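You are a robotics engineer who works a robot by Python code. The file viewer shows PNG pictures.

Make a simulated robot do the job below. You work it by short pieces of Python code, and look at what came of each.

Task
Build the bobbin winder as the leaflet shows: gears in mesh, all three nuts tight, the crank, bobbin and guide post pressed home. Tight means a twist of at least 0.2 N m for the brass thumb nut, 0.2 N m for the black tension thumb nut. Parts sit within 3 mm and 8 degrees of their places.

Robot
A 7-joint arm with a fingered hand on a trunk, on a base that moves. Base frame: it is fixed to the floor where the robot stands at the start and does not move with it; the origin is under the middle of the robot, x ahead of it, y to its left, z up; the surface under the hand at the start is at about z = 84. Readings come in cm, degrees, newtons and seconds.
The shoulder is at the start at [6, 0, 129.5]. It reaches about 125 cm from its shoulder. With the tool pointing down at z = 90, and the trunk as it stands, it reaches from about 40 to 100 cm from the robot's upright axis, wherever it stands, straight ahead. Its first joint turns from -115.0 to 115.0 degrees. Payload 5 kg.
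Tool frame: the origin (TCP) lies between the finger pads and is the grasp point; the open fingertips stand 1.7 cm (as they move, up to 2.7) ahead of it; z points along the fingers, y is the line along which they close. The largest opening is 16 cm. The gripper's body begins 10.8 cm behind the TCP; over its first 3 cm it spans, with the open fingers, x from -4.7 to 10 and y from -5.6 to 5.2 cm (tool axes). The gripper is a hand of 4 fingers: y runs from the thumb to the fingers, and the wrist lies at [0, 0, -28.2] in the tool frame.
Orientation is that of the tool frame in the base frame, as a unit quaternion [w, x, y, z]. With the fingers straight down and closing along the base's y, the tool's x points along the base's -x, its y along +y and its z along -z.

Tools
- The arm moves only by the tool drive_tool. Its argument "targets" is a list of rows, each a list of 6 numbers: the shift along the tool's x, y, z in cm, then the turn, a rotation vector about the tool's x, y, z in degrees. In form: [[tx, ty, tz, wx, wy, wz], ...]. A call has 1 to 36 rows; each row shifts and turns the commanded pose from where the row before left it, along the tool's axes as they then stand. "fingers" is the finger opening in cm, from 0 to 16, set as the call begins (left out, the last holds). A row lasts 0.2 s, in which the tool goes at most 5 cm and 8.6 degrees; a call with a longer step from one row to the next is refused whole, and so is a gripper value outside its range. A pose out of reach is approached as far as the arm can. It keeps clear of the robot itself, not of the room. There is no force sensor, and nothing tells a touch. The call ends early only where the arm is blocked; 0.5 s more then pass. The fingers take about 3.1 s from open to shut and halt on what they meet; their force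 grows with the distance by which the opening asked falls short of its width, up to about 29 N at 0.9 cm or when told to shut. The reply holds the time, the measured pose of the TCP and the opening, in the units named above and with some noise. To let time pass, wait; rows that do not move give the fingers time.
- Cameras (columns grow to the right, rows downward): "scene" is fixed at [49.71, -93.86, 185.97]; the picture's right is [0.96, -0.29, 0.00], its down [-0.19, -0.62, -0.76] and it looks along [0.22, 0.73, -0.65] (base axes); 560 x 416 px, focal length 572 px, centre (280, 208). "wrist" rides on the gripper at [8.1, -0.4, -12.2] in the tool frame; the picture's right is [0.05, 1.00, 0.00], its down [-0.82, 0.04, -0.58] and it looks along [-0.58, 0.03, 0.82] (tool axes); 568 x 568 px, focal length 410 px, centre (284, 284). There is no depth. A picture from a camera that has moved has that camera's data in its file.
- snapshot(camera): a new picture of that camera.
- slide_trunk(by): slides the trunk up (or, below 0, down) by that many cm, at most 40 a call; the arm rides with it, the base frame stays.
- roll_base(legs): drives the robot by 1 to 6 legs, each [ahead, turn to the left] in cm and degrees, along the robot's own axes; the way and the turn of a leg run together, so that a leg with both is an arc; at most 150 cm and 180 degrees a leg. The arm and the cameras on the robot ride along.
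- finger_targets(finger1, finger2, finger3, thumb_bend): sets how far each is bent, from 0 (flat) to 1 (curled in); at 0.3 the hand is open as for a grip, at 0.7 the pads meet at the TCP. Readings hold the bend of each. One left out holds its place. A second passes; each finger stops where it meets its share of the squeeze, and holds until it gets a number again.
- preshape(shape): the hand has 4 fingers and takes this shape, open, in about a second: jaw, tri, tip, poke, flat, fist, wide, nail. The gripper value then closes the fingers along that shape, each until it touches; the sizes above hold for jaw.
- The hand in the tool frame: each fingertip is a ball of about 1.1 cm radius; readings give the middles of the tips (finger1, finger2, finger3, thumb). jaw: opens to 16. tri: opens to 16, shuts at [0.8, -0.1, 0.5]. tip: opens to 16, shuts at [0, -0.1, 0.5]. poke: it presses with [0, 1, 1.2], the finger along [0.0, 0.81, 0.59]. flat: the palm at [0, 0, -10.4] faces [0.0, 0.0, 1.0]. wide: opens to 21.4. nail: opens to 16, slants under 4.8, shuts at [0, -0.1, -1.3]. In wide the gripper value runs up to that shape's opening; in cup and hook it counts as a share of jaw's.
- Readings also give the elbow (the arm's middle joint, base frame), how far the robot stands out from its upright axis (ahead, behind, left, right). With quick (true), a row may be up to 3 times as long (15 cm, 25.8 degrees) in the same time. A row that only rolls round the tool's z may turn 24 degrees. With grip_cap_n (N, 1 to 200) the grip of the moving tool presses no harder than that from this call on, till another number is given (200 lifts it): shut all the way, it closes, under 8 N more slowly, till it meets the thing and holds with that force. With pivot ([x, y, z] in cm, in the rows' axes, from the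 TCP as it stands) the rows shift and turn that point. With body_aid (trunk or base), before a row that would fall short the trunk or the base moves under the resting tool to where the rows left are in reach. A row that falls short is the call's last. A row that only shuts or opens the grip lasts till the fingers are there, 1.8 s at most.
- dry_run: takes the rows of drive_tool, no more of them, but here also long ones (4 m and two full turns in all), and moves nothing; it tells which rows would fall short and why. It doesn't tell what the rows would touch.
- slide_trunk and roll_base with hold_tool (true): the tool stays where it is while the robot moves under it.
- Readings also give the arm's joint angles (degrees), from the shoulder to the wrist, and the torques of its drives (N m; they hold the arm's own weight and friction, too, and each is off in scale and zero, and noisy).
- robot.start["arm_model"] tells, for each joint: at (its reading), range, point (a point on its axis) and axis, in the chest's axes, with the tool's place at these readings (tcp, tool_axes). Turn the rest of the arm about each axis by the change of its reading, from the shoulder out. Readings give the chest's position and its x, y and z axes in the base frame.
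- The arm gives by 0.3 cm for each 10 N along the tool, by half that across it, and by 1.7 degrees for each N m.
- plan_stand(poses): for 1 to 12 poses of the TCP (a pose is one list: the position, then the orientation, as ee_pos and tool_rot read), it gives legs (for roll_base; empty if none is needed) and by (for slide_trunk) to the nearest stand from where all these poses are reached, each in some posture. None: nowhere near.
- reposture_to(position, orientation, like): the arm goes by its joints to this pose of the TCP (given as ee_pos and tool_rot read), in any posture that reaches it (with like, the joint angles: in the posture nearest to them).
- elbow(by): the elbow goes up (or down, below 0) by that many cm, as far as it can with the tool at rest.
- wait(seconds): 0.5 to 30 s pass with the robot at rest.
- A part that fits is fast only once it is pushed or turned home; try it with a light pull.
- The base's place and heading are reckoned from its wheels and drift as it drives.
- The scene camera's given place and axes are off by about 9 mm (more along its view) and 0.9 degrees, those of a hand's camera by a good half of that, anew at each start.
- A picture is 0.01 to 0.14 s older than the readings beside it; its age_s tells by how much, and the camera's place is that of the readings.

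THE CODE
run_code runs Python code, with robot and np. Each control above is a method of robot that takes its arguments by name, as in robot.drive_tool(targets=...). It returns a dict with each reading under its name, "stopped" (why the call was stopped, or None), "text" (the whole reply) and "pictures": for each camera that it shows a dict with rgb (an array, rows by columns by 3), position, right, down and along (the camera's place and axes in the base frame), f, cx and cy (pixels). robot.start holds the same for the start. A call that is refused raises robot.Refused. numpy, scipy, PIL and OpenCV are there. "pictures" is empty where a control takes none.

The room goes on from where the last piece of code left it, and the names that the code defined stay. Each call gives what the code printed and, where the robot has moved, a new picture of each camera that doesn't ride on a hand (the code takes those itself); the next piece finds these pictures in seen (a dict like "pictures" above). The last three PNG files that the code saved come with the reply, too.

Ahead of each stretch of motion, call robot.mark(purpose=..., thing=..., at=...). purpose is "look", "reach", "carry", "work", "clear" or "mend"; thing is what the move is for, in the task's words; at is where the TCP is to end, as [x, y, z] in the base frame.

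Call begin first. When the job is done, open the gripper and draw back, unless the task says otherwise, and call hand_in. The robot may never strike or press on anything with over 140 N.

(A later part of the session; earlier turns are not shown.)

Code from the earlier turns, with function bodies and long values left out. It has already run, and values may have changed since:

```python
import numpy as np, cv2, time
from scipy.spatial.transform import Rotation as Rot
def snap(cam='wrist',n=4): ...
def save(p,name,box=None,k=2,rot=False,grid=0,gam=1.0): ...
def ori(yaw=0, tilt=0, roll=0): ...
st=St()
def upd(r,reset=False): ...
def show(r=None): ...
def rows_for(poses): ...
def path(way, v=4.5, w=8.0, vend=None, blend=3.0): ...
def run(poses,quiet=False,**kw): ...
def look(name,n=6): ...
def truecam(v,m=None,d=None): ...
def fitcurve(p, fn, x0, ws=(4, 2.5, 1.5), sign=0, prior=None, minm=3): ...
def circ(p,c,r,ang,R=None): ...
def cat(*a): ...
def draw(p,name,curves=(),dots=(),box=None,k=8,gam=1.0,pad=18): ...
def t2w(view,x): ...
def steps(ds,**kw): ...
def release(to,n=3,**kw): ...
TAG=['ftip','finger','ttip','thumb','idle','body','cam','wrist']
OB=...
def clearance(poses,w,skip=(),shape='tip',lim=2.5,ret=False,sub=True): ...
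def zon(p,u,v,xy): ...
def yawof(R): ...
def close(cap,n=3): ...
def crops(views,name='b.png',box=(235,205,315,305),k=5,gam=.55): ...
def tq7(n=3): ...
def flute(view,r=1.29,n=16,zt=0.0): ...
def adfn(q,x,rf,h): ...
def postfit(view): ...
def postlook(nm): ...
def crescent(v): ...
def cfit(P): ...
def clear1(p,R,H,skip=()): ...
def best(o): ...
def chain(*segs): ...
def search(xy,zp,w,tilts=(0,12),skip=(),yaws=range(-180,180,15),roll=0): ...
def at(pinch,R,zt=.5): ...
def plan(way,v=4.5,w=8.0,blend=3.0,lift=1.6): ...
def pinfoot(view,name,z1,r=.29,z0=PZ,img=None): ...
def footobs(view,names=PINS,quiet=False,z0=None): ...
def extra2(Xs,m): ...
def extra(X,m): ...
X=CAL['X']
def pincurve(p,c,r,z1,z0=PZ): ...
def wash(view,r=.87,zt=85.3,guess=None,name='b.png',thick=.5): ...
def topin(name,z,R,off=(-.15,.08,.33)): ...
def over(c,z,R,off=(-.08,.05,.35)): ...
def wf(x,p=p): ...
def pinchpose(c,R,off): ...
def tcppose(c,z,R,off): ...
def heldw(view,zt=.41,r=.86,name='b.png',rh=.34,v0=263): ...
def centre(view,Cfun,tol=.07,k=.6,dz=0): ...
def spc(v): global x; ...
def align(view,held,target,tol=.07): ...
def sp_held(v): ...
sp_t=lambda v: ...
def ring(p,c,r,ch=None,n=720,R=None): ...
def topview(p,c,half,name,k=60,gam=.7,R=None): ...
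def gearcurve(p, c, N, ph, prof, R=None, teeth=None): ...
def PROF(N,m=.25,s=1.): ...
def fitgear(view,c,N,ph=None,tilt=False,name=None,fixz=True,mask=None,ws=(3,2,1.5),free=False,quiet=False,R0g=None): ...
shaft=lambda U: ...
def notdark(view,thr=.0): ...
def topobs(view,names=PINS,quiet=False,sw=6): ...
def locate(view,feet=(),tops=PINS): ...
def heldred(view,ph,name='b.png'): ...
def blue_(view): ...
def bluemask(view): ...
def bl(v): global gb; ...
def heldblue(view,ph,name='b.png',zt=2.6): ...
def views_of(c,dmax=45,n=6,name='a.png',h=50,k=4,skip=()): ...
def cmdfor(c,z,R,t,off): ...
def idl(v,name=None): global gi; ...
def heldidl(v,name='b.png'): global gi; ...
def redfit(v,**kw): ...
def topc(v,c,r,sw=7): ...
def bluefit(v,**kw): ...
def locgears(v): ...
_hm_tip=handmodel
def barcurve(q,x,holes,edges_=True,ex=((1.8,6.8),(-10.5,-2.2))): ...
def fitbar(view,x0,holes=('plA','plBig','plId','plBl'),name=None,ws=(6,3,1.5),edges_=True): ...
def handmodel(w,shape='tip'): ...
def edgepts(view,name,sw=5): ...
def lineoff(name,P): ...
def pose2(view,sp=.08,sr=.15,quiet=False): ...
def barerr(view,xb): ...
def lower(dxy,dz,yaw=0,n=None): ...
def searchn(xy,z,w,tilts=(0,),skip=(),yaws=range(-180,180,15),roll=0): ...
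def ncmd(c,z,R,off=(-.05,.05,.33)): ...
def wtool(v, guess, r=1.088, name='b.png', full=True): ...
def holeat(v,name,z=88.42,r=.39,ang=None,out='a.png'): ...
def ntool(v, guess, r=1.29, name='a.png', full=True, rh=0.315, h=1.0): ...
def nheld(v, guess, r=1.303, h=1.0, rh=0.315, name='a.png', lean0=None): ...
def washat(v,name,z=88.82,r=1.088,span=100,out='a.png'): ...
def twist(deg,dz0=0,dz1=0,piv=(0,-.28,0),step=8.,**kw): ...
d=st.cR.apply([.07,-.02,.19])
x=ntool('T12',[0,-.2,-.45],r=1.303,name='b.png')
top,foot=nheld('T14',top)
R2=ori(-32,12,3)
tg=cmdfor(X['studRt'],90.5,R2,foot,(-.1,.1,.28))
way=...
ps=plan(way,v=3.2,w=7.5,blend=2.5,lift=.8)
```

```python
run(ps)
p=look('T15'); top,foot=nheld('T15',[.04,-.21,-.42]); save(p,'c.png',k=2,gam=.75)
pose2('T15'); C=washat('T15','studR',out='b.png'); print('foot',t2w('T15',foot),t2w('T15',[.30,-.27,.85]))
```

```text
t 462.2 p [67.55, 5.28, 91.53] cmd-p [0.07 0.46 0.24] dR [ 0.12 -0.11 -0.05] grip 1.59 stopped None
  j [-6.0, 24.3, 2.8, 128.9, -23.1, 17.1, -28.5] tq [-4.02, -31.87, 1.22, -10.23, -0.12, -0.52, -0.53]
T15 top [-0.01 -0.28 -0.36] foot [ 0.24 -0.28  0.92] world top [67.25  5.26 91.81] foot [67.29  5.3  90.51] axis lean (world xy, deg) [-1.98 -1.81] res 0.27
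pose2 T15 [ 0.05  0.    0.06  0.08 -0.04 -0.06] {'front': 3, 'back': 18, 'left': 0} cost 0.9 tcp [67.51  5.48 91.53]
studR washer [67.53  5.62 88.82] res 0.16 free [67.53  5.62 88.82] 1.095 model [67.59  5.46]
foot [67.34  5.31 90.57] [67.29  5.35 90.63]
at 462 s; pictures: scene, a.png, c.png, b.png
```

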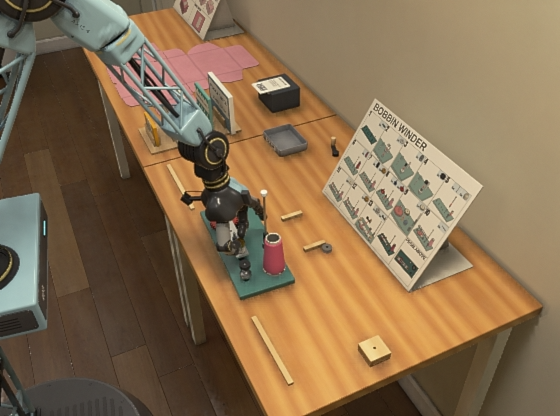

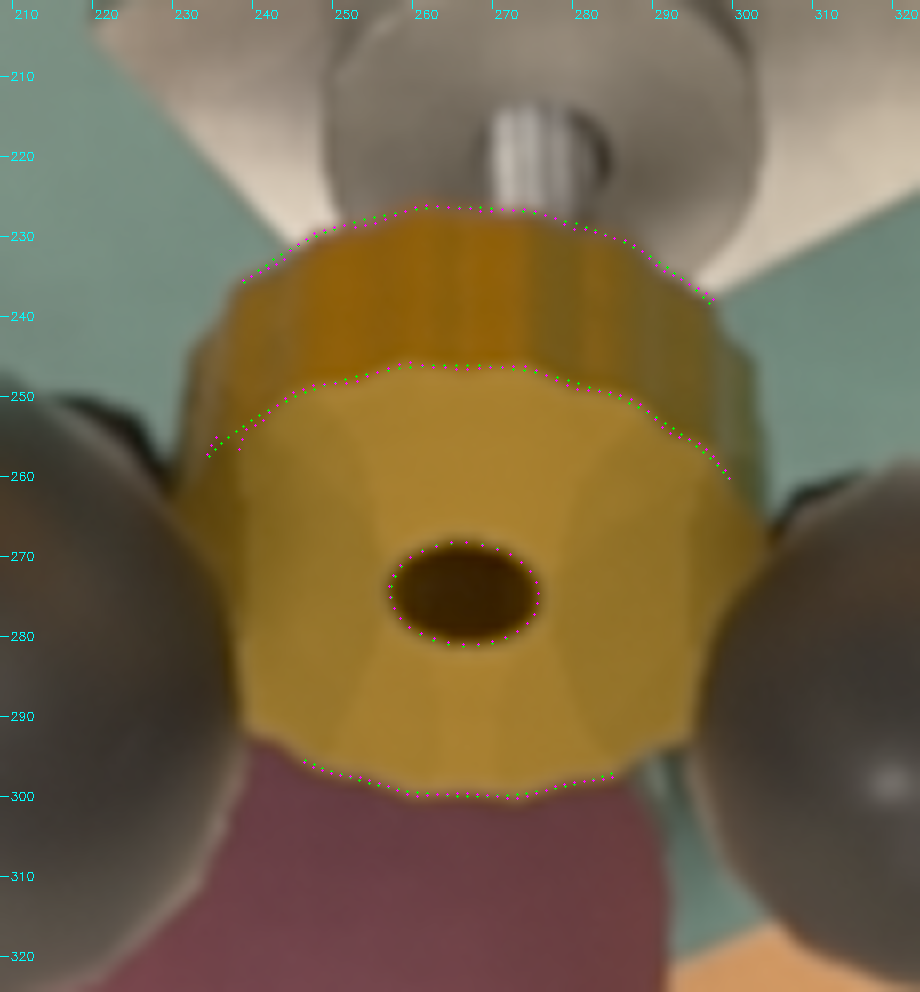

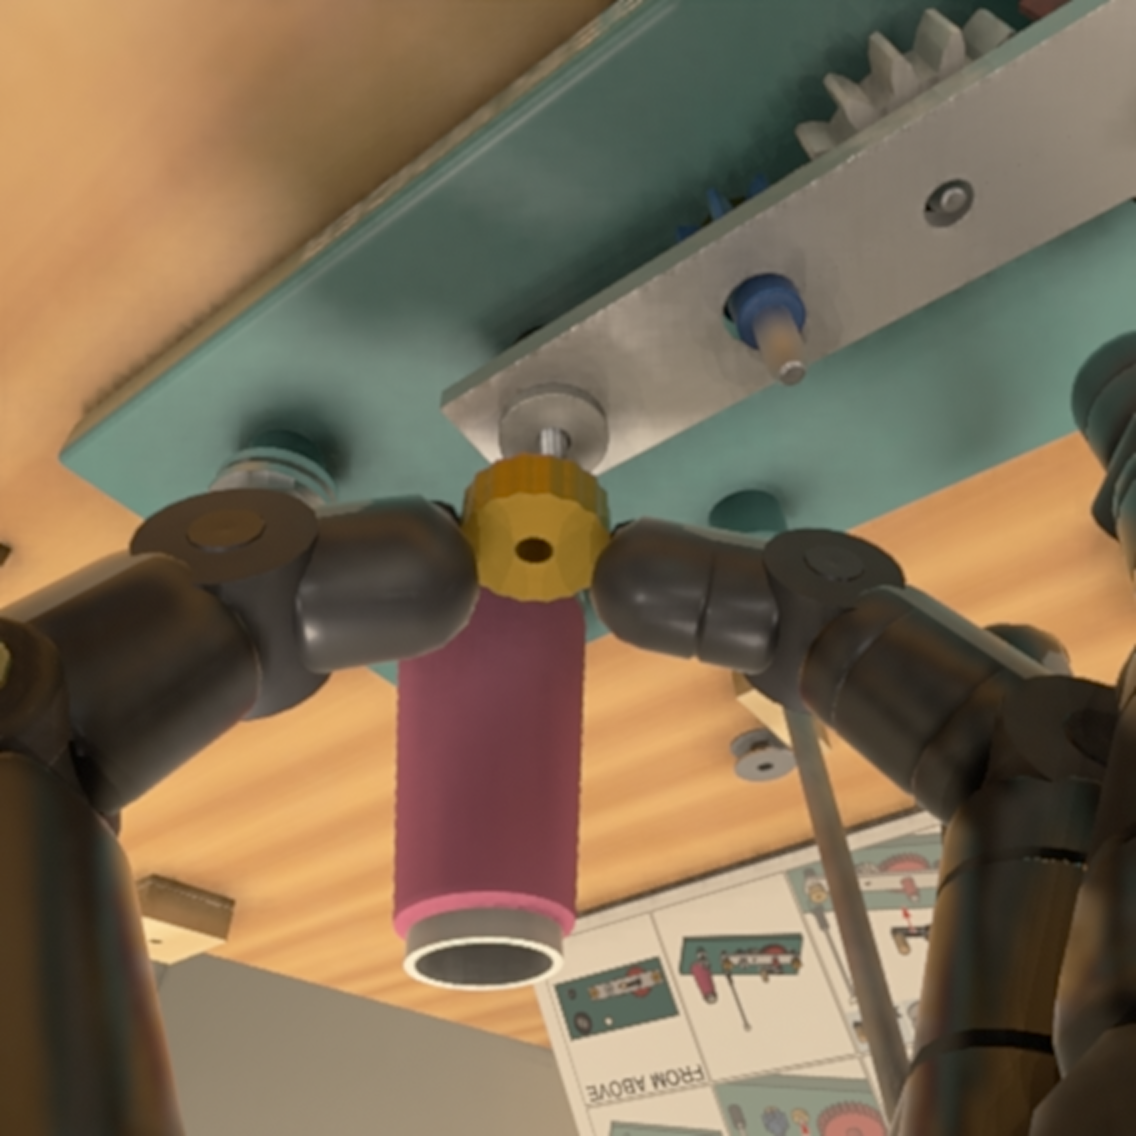

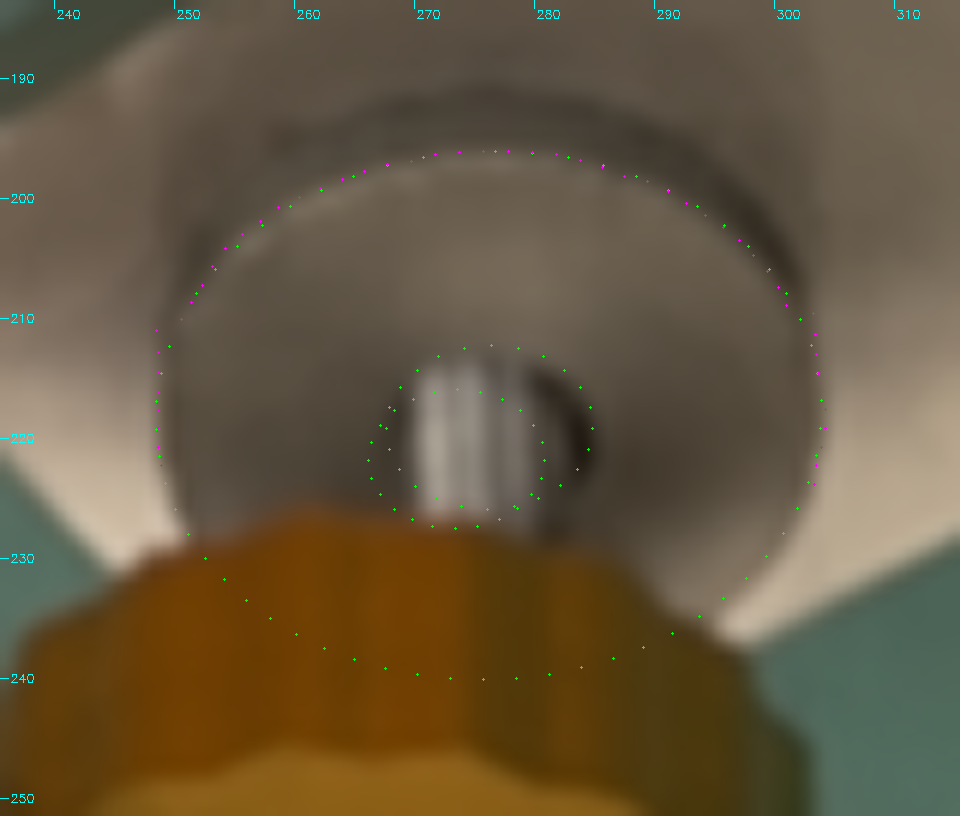

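```python
lower((.16,.16),-.28)
p=look('T16'); top,foot=nheld('T16',[.04,-.27,-.42],name=None)
pose2('T16'); C=washat('T16','studR',out='b.png'); print('foot',t2w('T16',foot),t2w('T16',[.29,-.29,.85]))
```

```text
t 463.0 p [67.89, 5.59, 91.07] cmd-p [-0.11  0.31  0.42] dR [ 0.12 -0.11 -0.05] grip 1.59 stopped None
  j [-6.5, 24.9, 2.6, 128.5, -23.2, 16.9, -28.0] tq [-2.81, -31.96, 2.18, -10.39, -0.11, -0.58, -0.69]
T16 top [-0.01 -0.27 -0.35] foot [ 0.24 -0.28  0.92] world top [67.56  5.46 91.45] foot [67.61  5.5  90.15] axis lean (world xy, deg) [-1.91 -1.74] res 0.28
pose2 T16 [ 0.08  0.01  0.02  0.06 -0.02 -0.01] {'front': 4, 'back': 19, 'left': 0} cost 1.7 tcp [67.85  5.68 91.14]
studR washer [67.58  5.56 88.82] res 0.21 free [67.58  5.56 88.82] 1.088 model [67.59  5.46]
foot [67.69  5.5  90.17] [67.63  5.53 90.23]
at 463 s; pictures: scene, b.png
```

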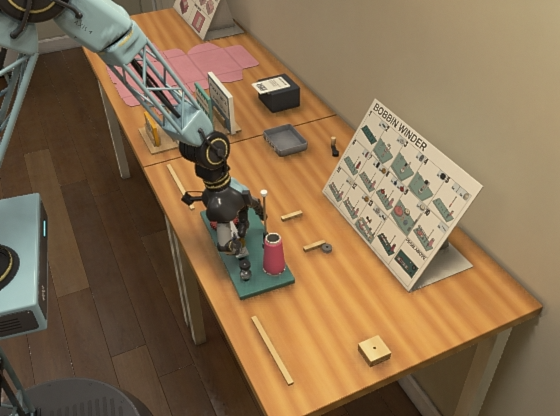

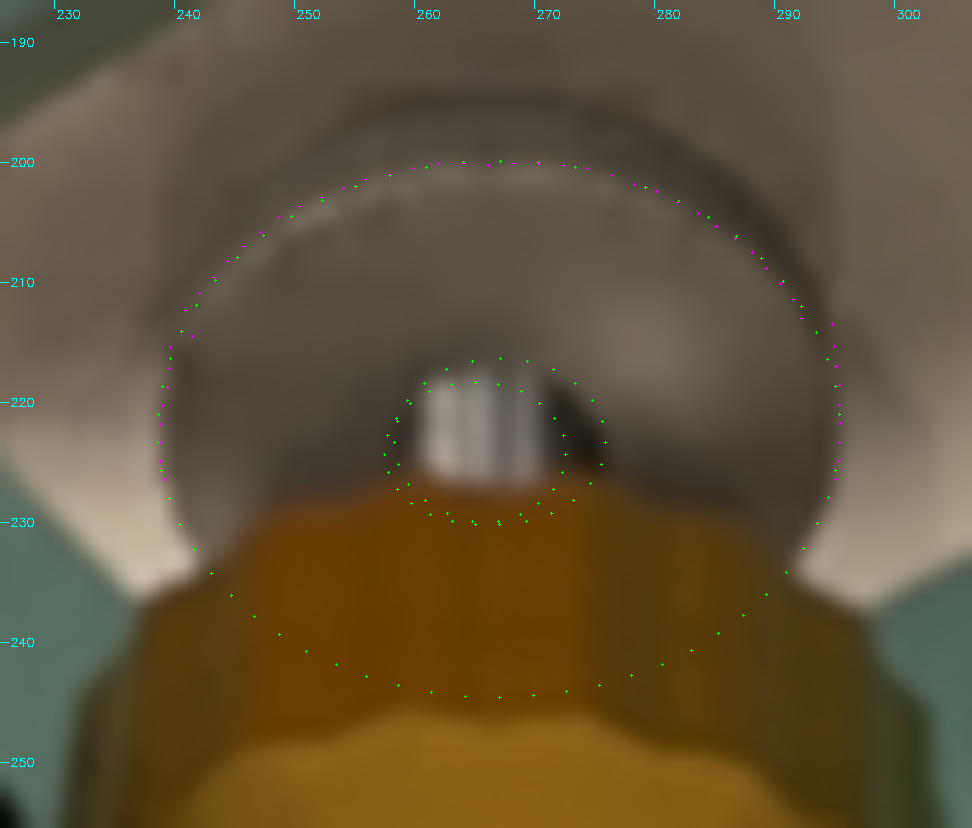

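```python
lower((-.03,-.01),-.75)
p=look('T17'); top,foot=nheld('T17',[.04,-.27,-.42])
pose2('T17'); print('foot',t2w('T17',foot),t2w('T17',[.29,-.29,.85])); crops(['T16','T17'],box=(220,190,320,310),k=5,gam=.7)
```

```text
t 463.9 p [67.9, 5.61, 90.46] cmd-p [-0.15  0.28  0.28] dR [ 0.12 -0.11 -0.05] grip 1.59 stopped None
  j [-6.8, 25.6, 2.1, 128.5, -23.6, 16.1, -27.7] tq [-4.06, -32.87, 0.77, -9.92, -0.19, -0.5, -0.5]
T17 top [ 0.05 -0.27 -0.44] foot [ 0.31 -0.28  0.83] world top [67.53  5.44 90.87] foot [67.57  5.5  89.58] axis lean (world xy, deg) [-1.71 -2.28] res 0.29
pose2 T17 [ 0.11  0.01  0.02  0.01 -0.02  0.01] {'front': 4, 'back': 19, 'left': 0} cost 1.7 tcp [67.92  5.63 90.49]
foot [67.68  5.5  89.6 ] [67.7   5.48 89.58]
at 464 s; pictures: scene, a.png, b.png
```

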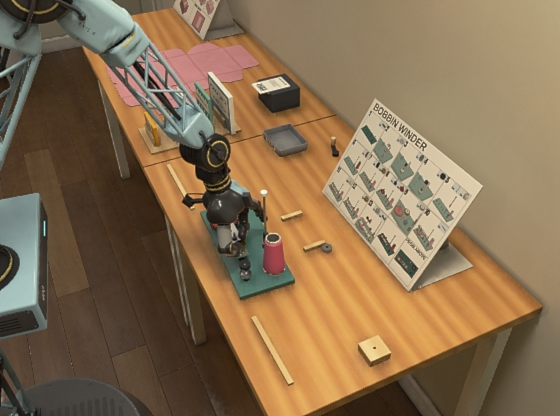

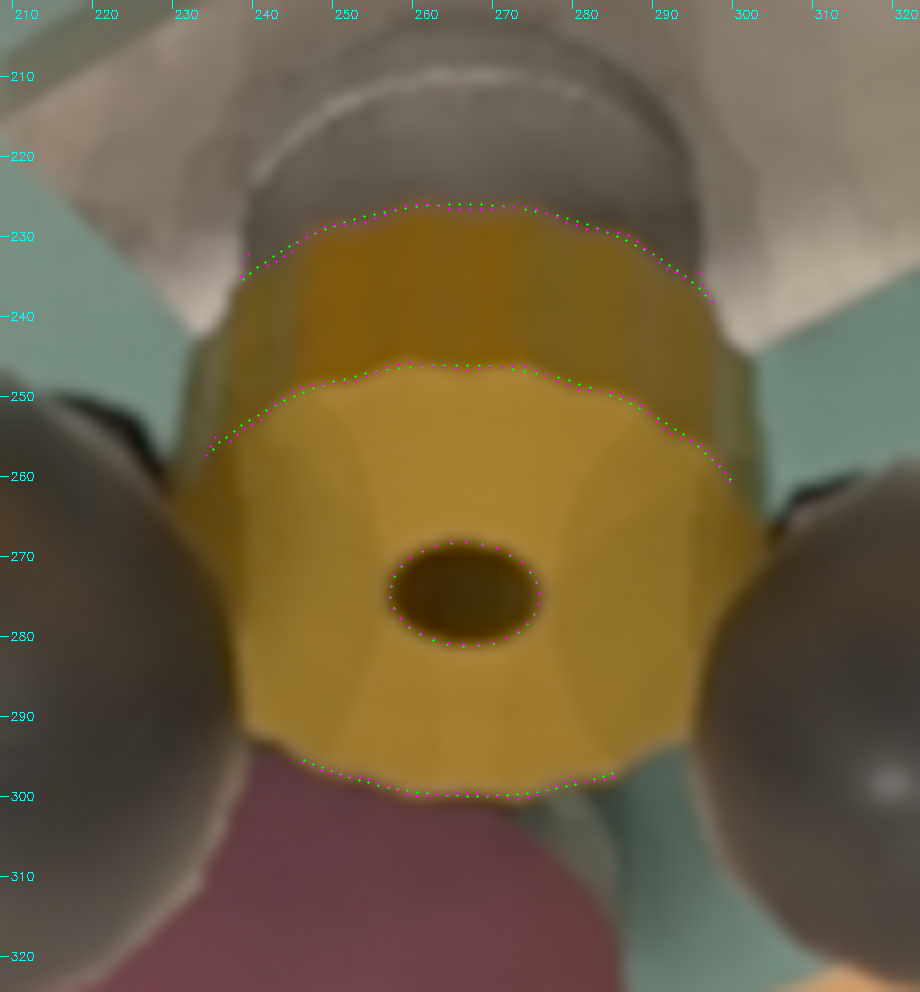

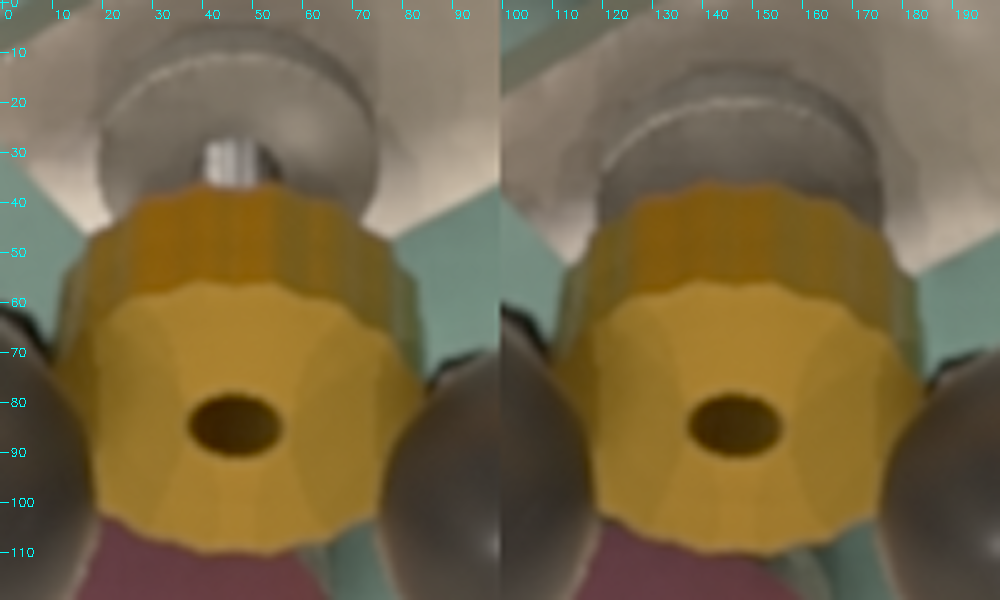

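```python
robot.mark(purpose='work',thing='brass thumb nut',at=[67.85,5.6,90.05])
c=st.cp+st.cR.apply([.14,-.28,0]); ps=[]
for dz,a in [(-.25,0),(-.5,0),(-.58,2),(-.58,6),(-.58,9)]:
    D=Rot.from_euler('z',-a,degrees=True); ps.append((c+D.apply(st.cp-c)+[-.03,0,dz],D*st.cR))
o=clearance([(p_+[.1,-.25,-.25],R_) for p_,R_ in ps],1.6,skip=['plate','table','studR'],shape='nail',ret=True); print(o)
if o[0][0][0]>.4:
    run(ps)
    p=look('T18'); top,foot=nheld('T18',[.04,-.27,-.44]); pose2('T18'); print('foot',t2w('T18',foot),'top',t2w('T18',top)); crops(['T17','T18'],box=(220,195,320,315),k=5,gam=.7); save(p,'c.png',k=2,gam=.75)
```

```text
[((0.79, 'idle', 4), 'post'), ((1.09, 'ttip', 1), 'tnut'), ((1.14, 'idle', 1), 'bridge'), ((1.22, 'ttip', 2), 'wwR'), ((1.32, 'idle', 1), 'idlerG'), ((1.37, 'idle', 1), 'redG'), ((1.39, 'ftip', 1), 'blue'), ((1.72, 'body', 4), 'knob'), ((1.77, 'idle', 4), 'sleeve'), ((2.1, 'ttip', 1), 'tstud'), ((2.23, 'ttip', 2), 'spR'), ((2.35, 'ftip', 2), 'blueH')]
t 465.3 p [67.8, 5.6, 90.1] cmd-p [-0.05  0.24  0.06] dR [-0.03  0.01  0.05] grip 1.65 stopped None
  j [-11.9, 26.3, -2.6, 128.0, -21.9, 16.9, -19.3] tq [-2.98, -28.38, 1.26, -8.68, 0.08, -0.51, -0.58]
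T18 top [ 0.01 -0.23 -0.43] foot [ 0.27 -0.3   0.85] world top [67.55  5.57 90.47] foot [67.56  5.57 89.17] axis lean (world xy, deg) [-0.3   0.38] res 0.27
pose2 T18 [ 0.07  0.    0.05 -0.01 -0.04  0.03] {'front': 20, 'back': 15, 'left': 0} cost 2.2 tcp [67.86  5.71 90.11]
foot [67.62  5.57 89.22] top [67.62  5.58 90.52]
at 465 s; pictures: scene, a.png, b.png, c.png
```

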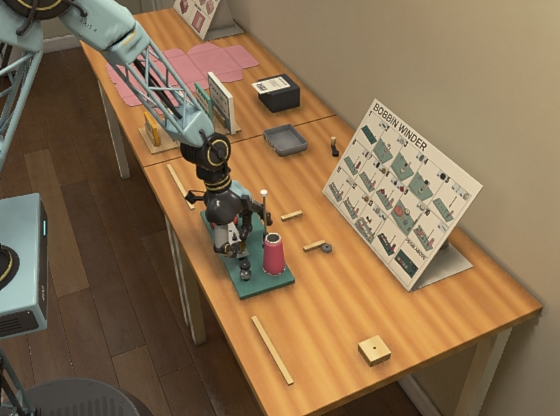

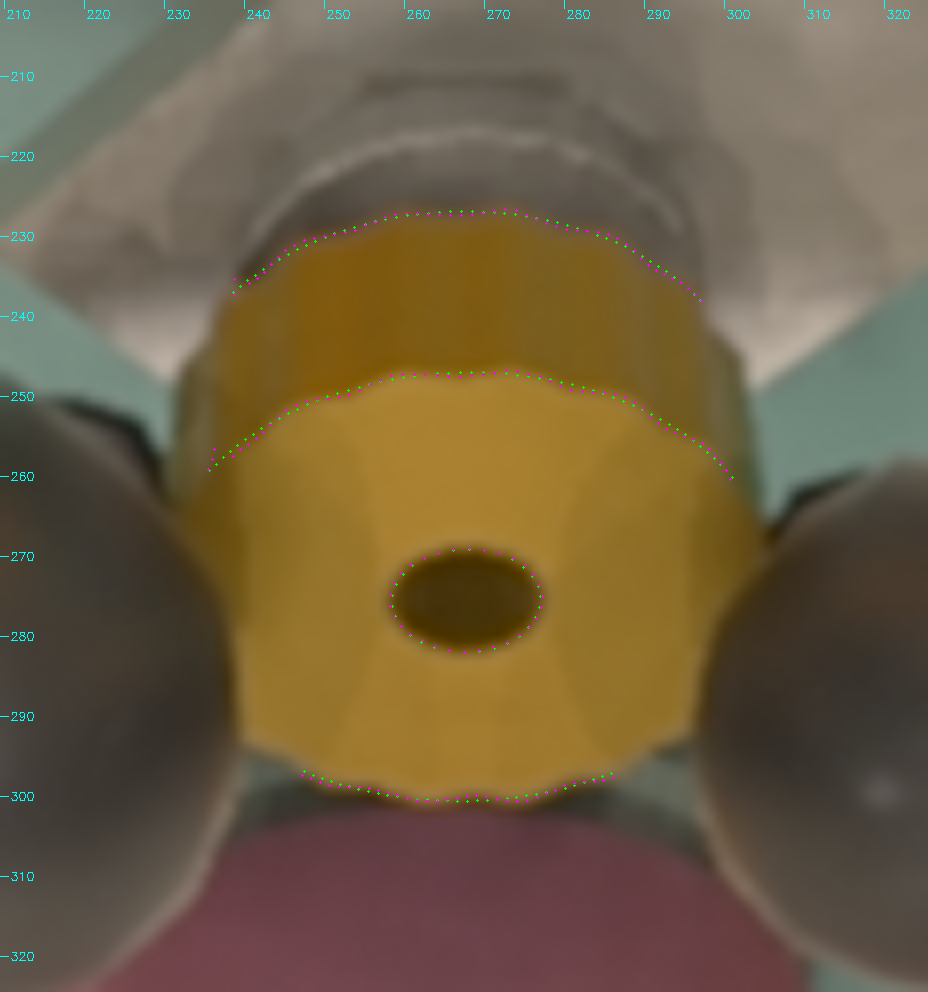

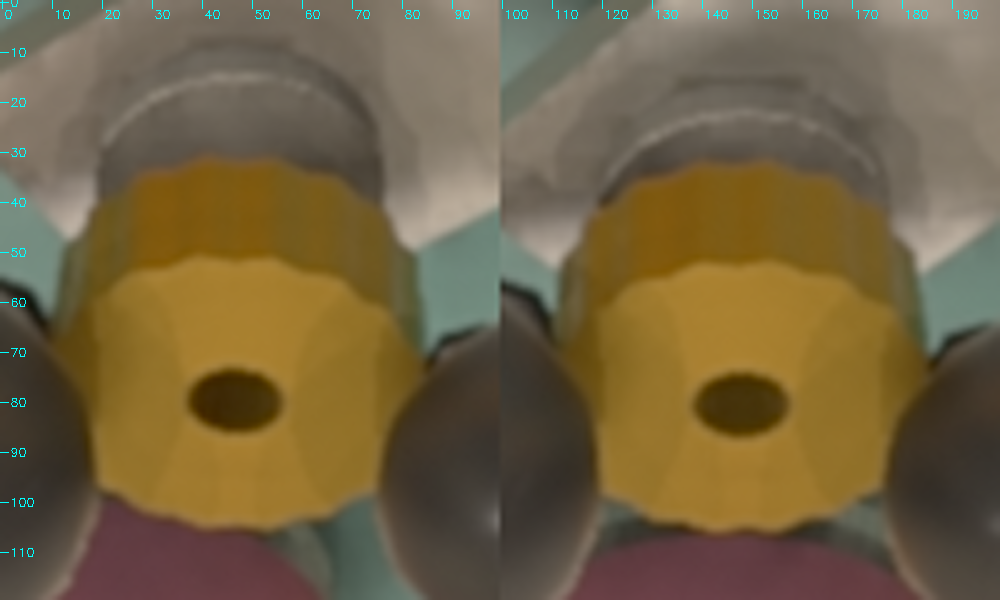

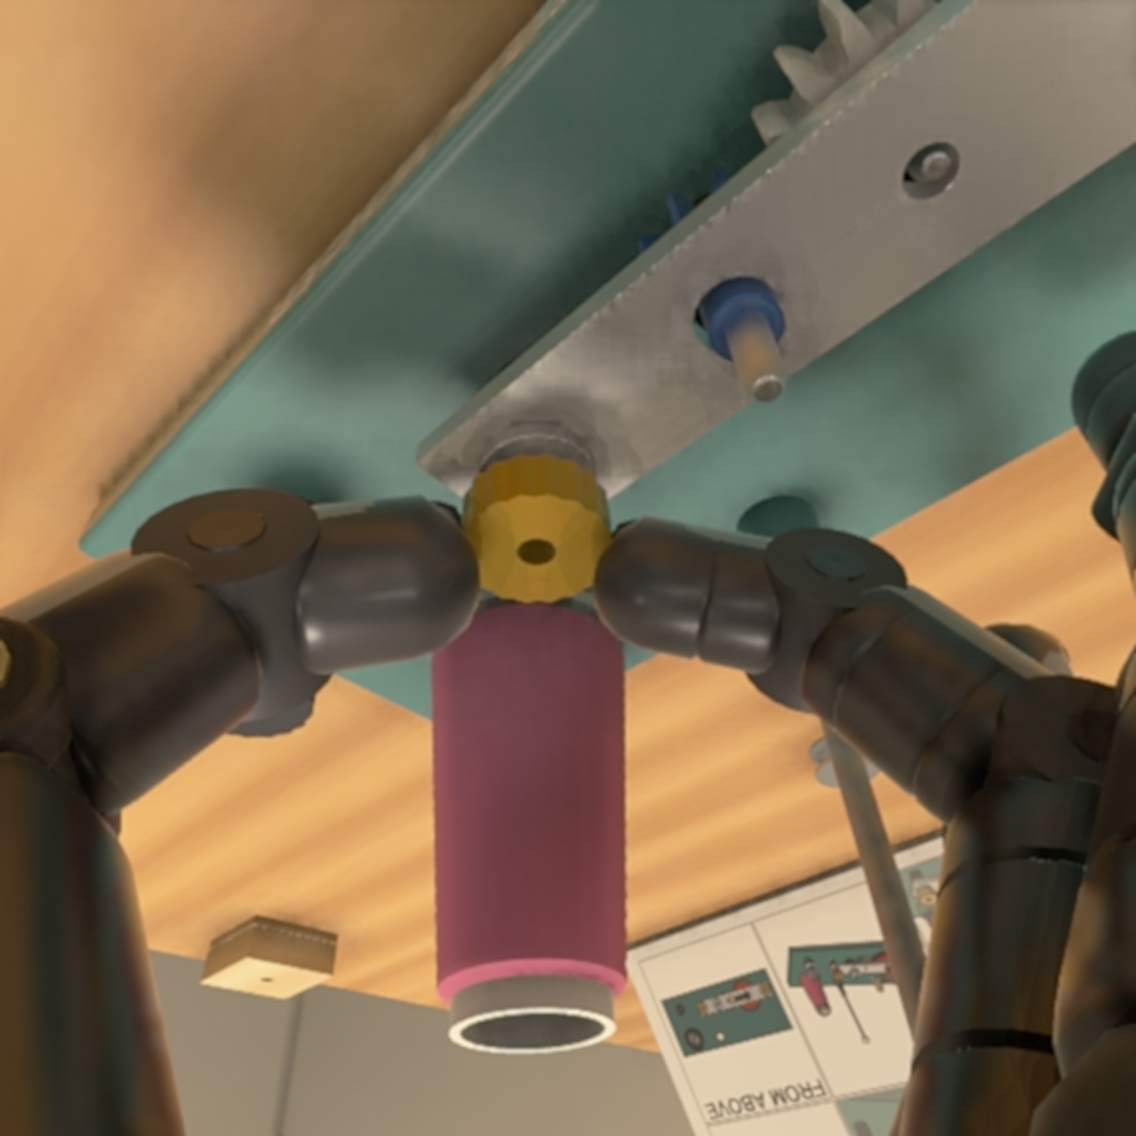

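```python
OB['nutR']=(*X['studRf'][:2],1.32,90.5)
Rp=ori(-38,18,3)
way=[(st.cp+[-.6,.3,2.4],None),(np.array([64.2,7.2,95.6]),Rp)]
ps=plan(way,v=3.0,blend=1.5,lift=1.2)
clearance([(st.cp,st.cR)]+ps,3.3,skip=['table'],shape='nail',lim=2)
clearance(ps[-1:],16,skip=['table'],shape='tip',lim=5)
clearance(ps[-1:],8,skip=['table'],shape='tip',lim=5)
```

```text
clear 6 [('nutR', 0.34, 'ttip', 0), ('post', 1.05, 'idle', 2), ('knob', 1.37, 'idle', 2), ('studR', 1.48, 'ttip', 0), ('wwR', 1.73, 'ttip', 0), ('bridge', 1.75, 'ttip', 0), ('blue', 1.76, 'ftip', 0), ('tnut', 1.8, 'ttip', 0)]
clear 1 [('red', 2.55, 'idle', 0), ('post', 4.29, 'idle', 0), ('knob', 4.65, 'idle', 0)]
clear 1 [('red', 2.55, 'idle', 0), ('blue', 3.83, 'ftip', 0), ('post', 4.29, 'idle', 0), ('knob', 4.65, 'idle', 0)]
at 465 s; pictures: none, as the robot has not moved
```

```python
way=[(st.cp+[-.6,.3,2.4],None),(np.array([64.2,6.8,96.4]),Rp)]
ps=plan(way,v=3.0,blend=1.5,lift=1.2)
robot.mark(purpose='clear',thing='brass thumb nut',at=[64.2,6.8,96.1])
release(3.3,3); look('T19',4)
run(ps)
r=robot.preshape(shape='poke'); upd(r); print(r['text'])
p=look('T20'); save(p,'a.png',k=2,gam=.7)
s=snap('scene',4); save(s,'c.png',box=(170,150,310,300),k=7,gam=.8)
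```

```text
t 468.8 p [64.27, 6.49, 96.39] cmd-p [-0.07  0.31  0.01] dR [-0.05 -0.02 -0.07] grip 3.33 stopped None
  j [-23.0, 16.5, -10.1, 134.4, -30.8, 18.0, -10.5] tq [-4.1, -25.29, 0.95, -10.98, 0.03, -0.38, -0.45]
clock: 470.4
ee_pos: [64.28, 6.51, 96.39]
tool_rot: [0.156, 0.317, 0.935, -0.026]
grip_width: 0.0
shape: poke
bend: [0.81, 0.77, 0.81, 1.0]
fingertips: [[2.97, 1.16, -3.81], [-0.01, 1.65, -3.24], [-2.99, 1.22, -3.79], [0.0, 0.75, 0.27]]
joint angles: [-23.0, 16.5, -10.0, 134.4, -30.7, 18.0, -10.5]
joint torques: [-3.92, -26.32, -0.31, -10.97, -0.29, -0.36, -0.56]
elbow: [30.37, 6.73, 161.37]
trunk travel left (down, up): [-50.0, 49.0]
robot x, y, heading: [7.24, -0.2, -0.1]
stands out: [63.9, 31.0, 35.0, 35.0]
chest position: [7.3, 0.04, 114.56]
chest axes: [[1.0, -0.001, -0.0001], [0.001, 1.0, -0.0001], [0.0001, 0.0001, 1.0]]
at 470 s; pictures: scene, a.png, c.png
```

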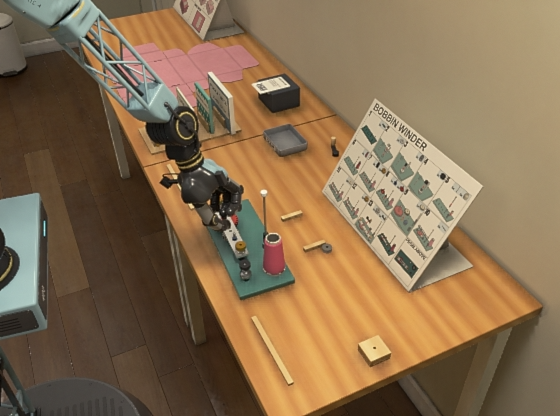

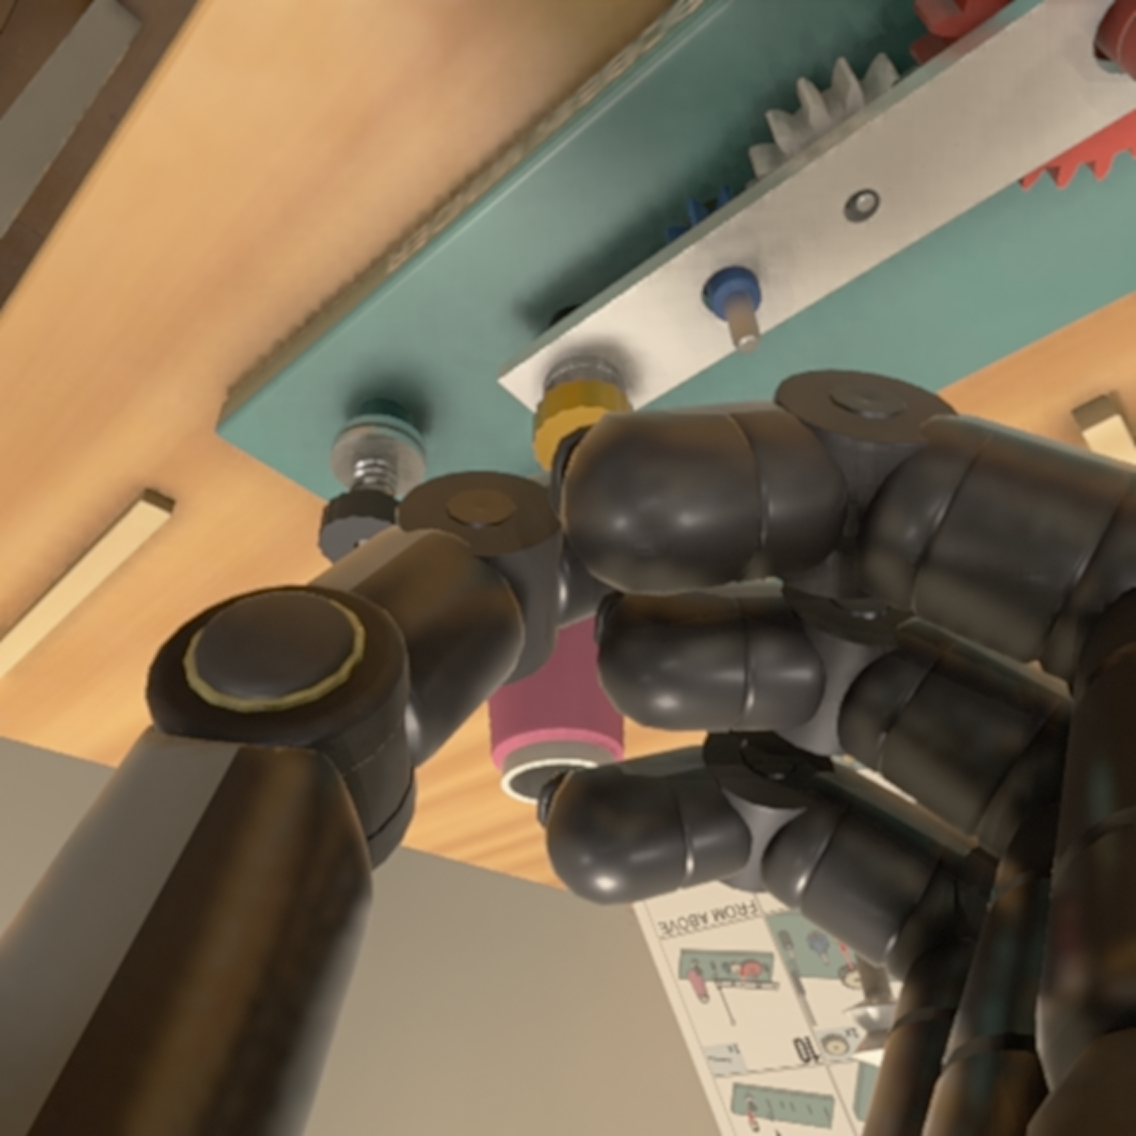

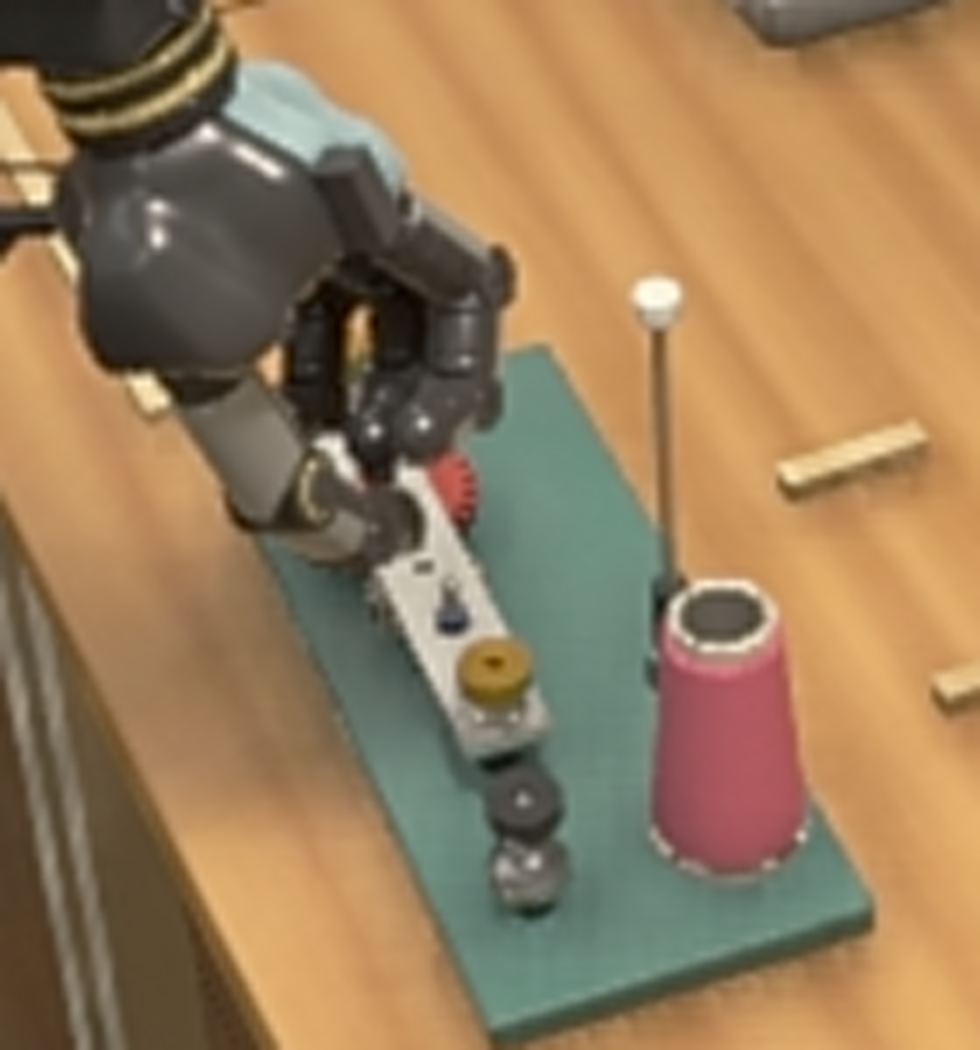

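```python
r=robot.snapshot(camera='wrist'); print({k:r[k] for k in r if k in ('fingertips','bend','clock')})
_hm3=handmodel
def handmodel(w,shape='tip'):
    if shape!='poke': return _hm3(w,shape)
    H=_hm_tip(3,'tip'); H=H[H[:,4]>4]; S_=[]
    def cap(a,b,ra,rb,tag):
        a=np.array(a,float);b=np.array(b,float);n=int(np.linalg.norm(b-a)/.5)+2
        for t in np.linspace(0,1,n): S_.append((*(a+(b-a)*t),ra+(rb-ra)*t,tag))
    cap([0,.75,.27],[0,-1.5,-1.2],1.25,1.5,2);cap([0,-1.5,-1.2],[0,-4.1,-4.7],1.5,1.7,3);cap([0,-4.1,-4.7],[0,-3.8,-10.5],1.7,1.7,3)
    for x_ in (-3,0,3): cap([x_,1.2,-3.6],[x_,4.1,-2.8],1.1,1.35,4);cap([x_,4.1,-2.8],[x_,7,-5.6],1.35,1.45,4);cap([x_,7,-5.6],[x_,3.8,-10.5],1.45,1.45,4)
    return np.vstack([H,S_])
print(TAG)
TT=np.array([0,.75,.27])
for R_ in [ori(-38,18,3),ori(-38,18,-10),ori(-25,20,-10),ori(-10,20,-12)]:
  for nm in ('studR','studL'):
    ps=[(np.r_[X[nm+'f'][:2],90.1+1.25]+[.95*np.cos(a),.95*np.sin(a),0]-R_.apply(TT),R_) for a in np.radians(np.arange(0,360,30))]
    print(round(yawof(R_)),nm,end=' '); clearance(ps,0,skip=['table','nutR','nutL','studR','studL','wwR','wwL'],shape='poke',lim=2.5,sub=False)
```

```text
{}
['ftip', 'finger', 'ttip', 'thumb', 'idle', 'body', 'cam', 'wrist', 'bar']
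-38 studR clear 12 [('post', 0.35, 'idle', 11), ('bridge', 1.68, 'ttip', 11), ('blue', 1.71, 'idle', 11), ('knob', 1.83, 'idle', 0), ('tnut', 2.13, 'ttip', 9), ('spR', 2.25, 'ttip', 0)]
-38 studL clear 12 [('red', 1.31, 'ttip', 10), ('bridge', 1.68, 'ttip', 11), ('spL', 2.25, 'ttip', 0)]
-38 studR clear 12 [('post', -0.25, 'idle', 11), ('blue', 0.95, 'idle', 9), ('knob', 1.29, 'body', 11), ('bridge', 1.68, 'ttip', 11), ('spR', 2.25, 'ttip', 0)]
-38 studL clear 12 [('bridge', 1.68, 'ttip', 11), ('red', 1.73, 'ttip', 10), ('spL', 2.25, 'ttip', 0)]
-25 studR clear 12 [('blue', 0.82, 'idle', 0), ('post', 0.92, 'idle', 0), ('bridge', 1.68, 'ttip', 11), ('spR', 2.25, 'ttip', 0), ('tnut', 2.35, 'ttip', 9)]
-25 studL clear 12 [('red', 1.37, 'ttip', 10), ('bridge', 1.68, 'ttip', 11), ('spL', 2.25, 'ttip', 0)]
-10 studR clear 12 [('blue', 1.0, 'idle', 0), ('bridge', 1.68, 'ttip', 11), ('post', 1.85, 'idle', 11), ('tnut', 2.16, 'ttip', 9), ('spR', 2.25, 'ttip', 0)]
-10 studL clear 12 [('red', 1.06, 'ttip', 10), ('bridge', 1.68, 'ttip', 11), ('spL', 2.25, 'ttip', 0)]
at 470 s; pictures: none, as the robot has not moved
```

```python
Rk=ori(-22,20,-3); SR=np.array([67.59,5.50]); OFF=np.array([-.08,.16,.28])
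def tippose(c,a,r,z,R): return (np.r_[c[0]+r*np.cos(np.radians(a)),c[1]+r*np.sin(np.radians(a)),z]-R.apply(TT)+OFF,R)
ps=[tippose(SR,a,.92,90.1+1.25,Rk) for a in range(0,360,30)]
clearance([(p_-OFF,R_) for p_,R_ in ps],0,skip=['table','nutR','nutL','studR','studL','wwR','wwL'],shape='poke',lim=2.5,sub=False)
a0=-22
h=tippose(SR,a0,.85,90.5+1.25+.55,Rk)
robot.mark(purpose='reach',thing='brass thumb nut',at=[float(v) for v in h[0]-OFF-[0,0,.6]])
ps=path([(h[0]+[-.3,0,1.2],Rk),h],v=2.5,blend=1)
clearance([(st.cp,st.cR)]+ps,0,skip=['table'],shape='poke',lim=2.5)
run(ps); print(st.r['fingertips'],st.r['bend'])
p=look('T21'); save(p,'a.png',box=(200,130,380,310),k=6,gam=.7,grid=10)
s=snap('scene',6); save(s,'c.png',box=(200,200,290,290),k=10,gam=.8)
```

```text
clear 12 [('blue', 1.3, 'idle', 0), ('post', 1.35, 'idle', 0), ('bridge', 1.68, 'ttip', 11), ('tnut', 2.02, 'ttip', 9), ('spR', 2.25, 'ttip', 0)]
clear 5 [('nutR', 0.83, 'ttip', 4), ('studR', 1.38, 'ttip', 4), ('post', 1.54, 'idle', 4)]
t 471.7 p [67.9, 4.37, 92.7] cmd-p [0.02 0.33 0.17] dR [0.31 0.13 0.13] grip 0.0 stopped None
  j [-22.7, 23.4, -12.6, 131.5, -40.3, 13.6, -17.4] tq [-3.88, -28.99, -1.16, -10.48, -0.21, -0.27, -0.64]
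[[2.97, 1.38, -3.88], [-0.02, 1.36, -3.88], [-3.09, 1.44, -3.87], [0.0, -0.03, 0.35]] [0.81, 0.8, 0.81, 0.35]
at 472 s; pictures: scene, a.png, c.png
```

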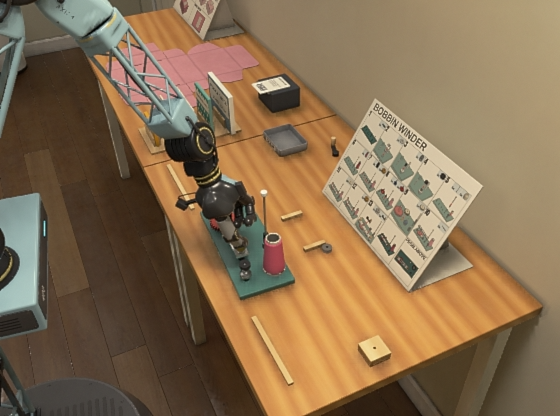

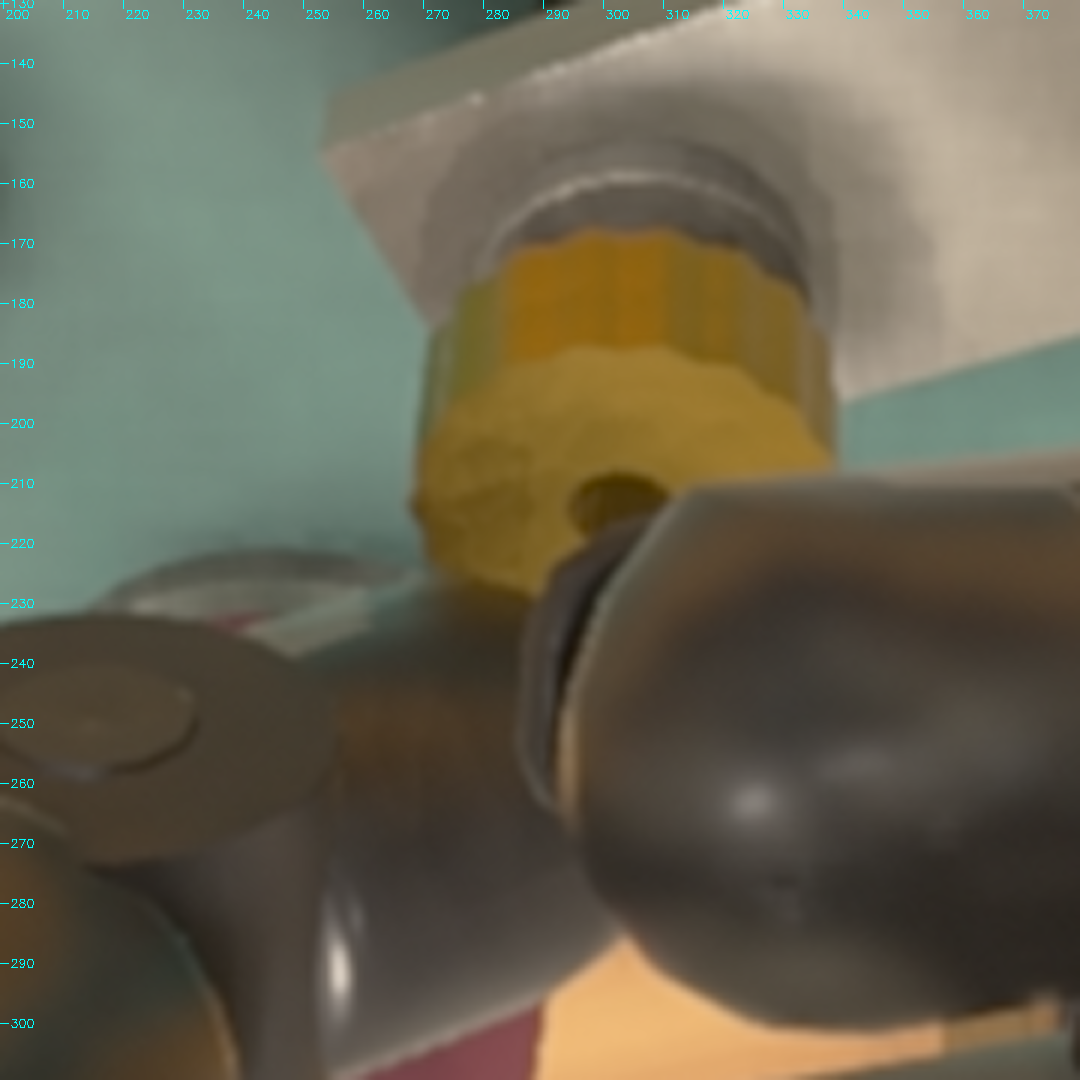

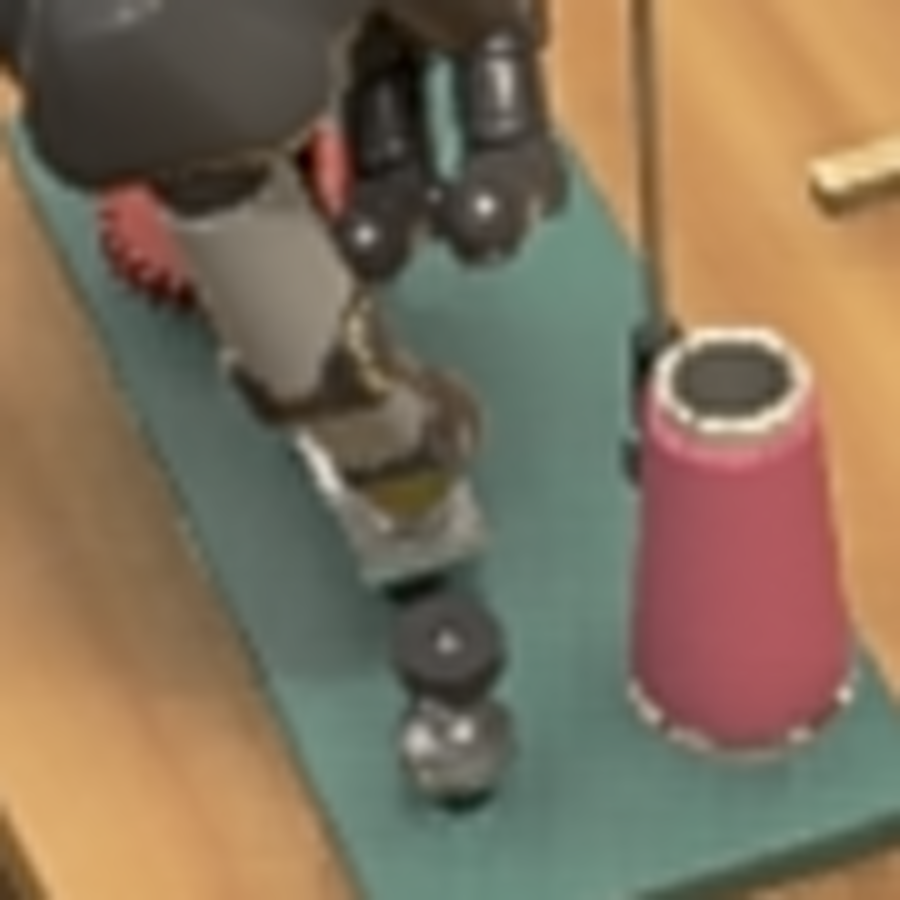

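```python
TT=np.array([0,0,.4])
def handmodel(w,shape='tip'):
    if shape!='poke': return _hm3(w,shape)
    H=_hm_tip(3,'tip'); H=H[H[:,4]>4]; S_=[]
    def cap(a,b,ra,rb,tag):
        a=np.array(a,float);b=np.array(b,float);n=int(np.linalg.norm(b-a)/.5)+2
        for t in np.linspace(0,1,n): S_.append((*(a+(b-a)*t),ra+(rb-ra)*t,tag))
    cap([0,0,.4],[0,-2.2,-1.1],1.25,1.5,2);cap([0,-2.2,-1.1],[0,-4.1,-4.7],1.5,1.7,3);cap([0,-4.1,-4.7],[0,-3.8,-10.5],1.7,1.7,3)
    for x_ in (-3,0,3): cap([x_,1.3,-3.8],[x_,4.1,-2.9],1.1,1.35,4);cap([x_,4.1,-2.9],[x_,7,-5.6],1.35,1.45,4);cap([x_,7,-5.6],[x_,3.8,-10.5],1.45,1.45,4)
    return np.vstack([H,S_])
for R_ in [Rk,ori(-18,21,0),ori(-18,21,-3)]:
    ps=[tippose(SR,a,.92,90.1+1.25,R_) for a in range(0,360,30)]
    clearance([(p_-OFF,R_) for p_,R_ in ps],0,skip=['table','nutR','nutL','studR','studL','wwR','wwL'],shape='poke',lim=2.5,sub=False)
def nuth(v,name,z0=90.4,out='a.png',span=55,wspan=45,c0=None):
    p=truecam(v); a0=np.degrees(np.arctan2(*(p['position']-X[name+'f'])[1::-1])); A=a0+np.arange(-span,span+1,2.); W=a0+np.arange(-wspan,wspan+1,3.)
    def fn(x): return cat(circ(p,np.array([x[0],x[1],x[2]]),1.303,A),circ(p,np.array([x[0],x[1],x[2]-1.0]),1.303,A),circ(p,np.array([x[0]+x[3],x[1]+x[4],88.42]),1.088,W))
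    c0=X[name+'f'][:2] if c0 is None else c0
    x,E,res=fitcurve(p,fn,[*c0,z0,0,0],ws=(3,2,1.5),prior=lambda x:[x[3]*60,x[4]*60])
    print(v,name,'axis',np.round(x[:2],2),'top',round(x[2],3),'res',round(res,2))
    if out: draw(p,out,[fn(x)[0]],[E],k=10,pad=14,gam=.7)
    return x
x=nuth('T21','studR',90.5); nuth('T19','studR',90.5,out='b.png'); nuth('T20','studR',90.5,out='c.png')
print('tip',t2w('T21',TT))
```

```text
clear 12 [('post', 1.3, 'idle', 11), ('blue', 1.47, 'idle', 11), ('bridge', 1.68, 'ttip', 11), ('tnut', 2.07, 'ttip', 9), ('spR', 2.25, 'ttip', 0)]
clear 12 [('bridge', 1.68, 'ttip', 11), ('blue', 1.71, 'idle', 0), ('post', 1.74, 'idle', 11), ('tnut', 1.86, 'ttip', 9), ('spR', 2.25, 'ttip', 0)]
clear 12 [('blue', 1.48, 'idle', 11), ('post', 1.65, 'idle', 11), ('bridge', 1.68, 'ttip', 11), ('tnut', 1.99, 'ttip', 9), ('spR', 2.25, 'ttip', 0)]
T21 studR axis [67.59  5.51] top 90.597 res 0.3
T19 studR axis [67.54  5.53] top 90.578 res 0.34
T20 studR axis [67.55  5.52] top 90.578 res 0.22
tip [68.06  4.36 92.22]
at 472 s; pictures: a.png, b.png, c.png
```

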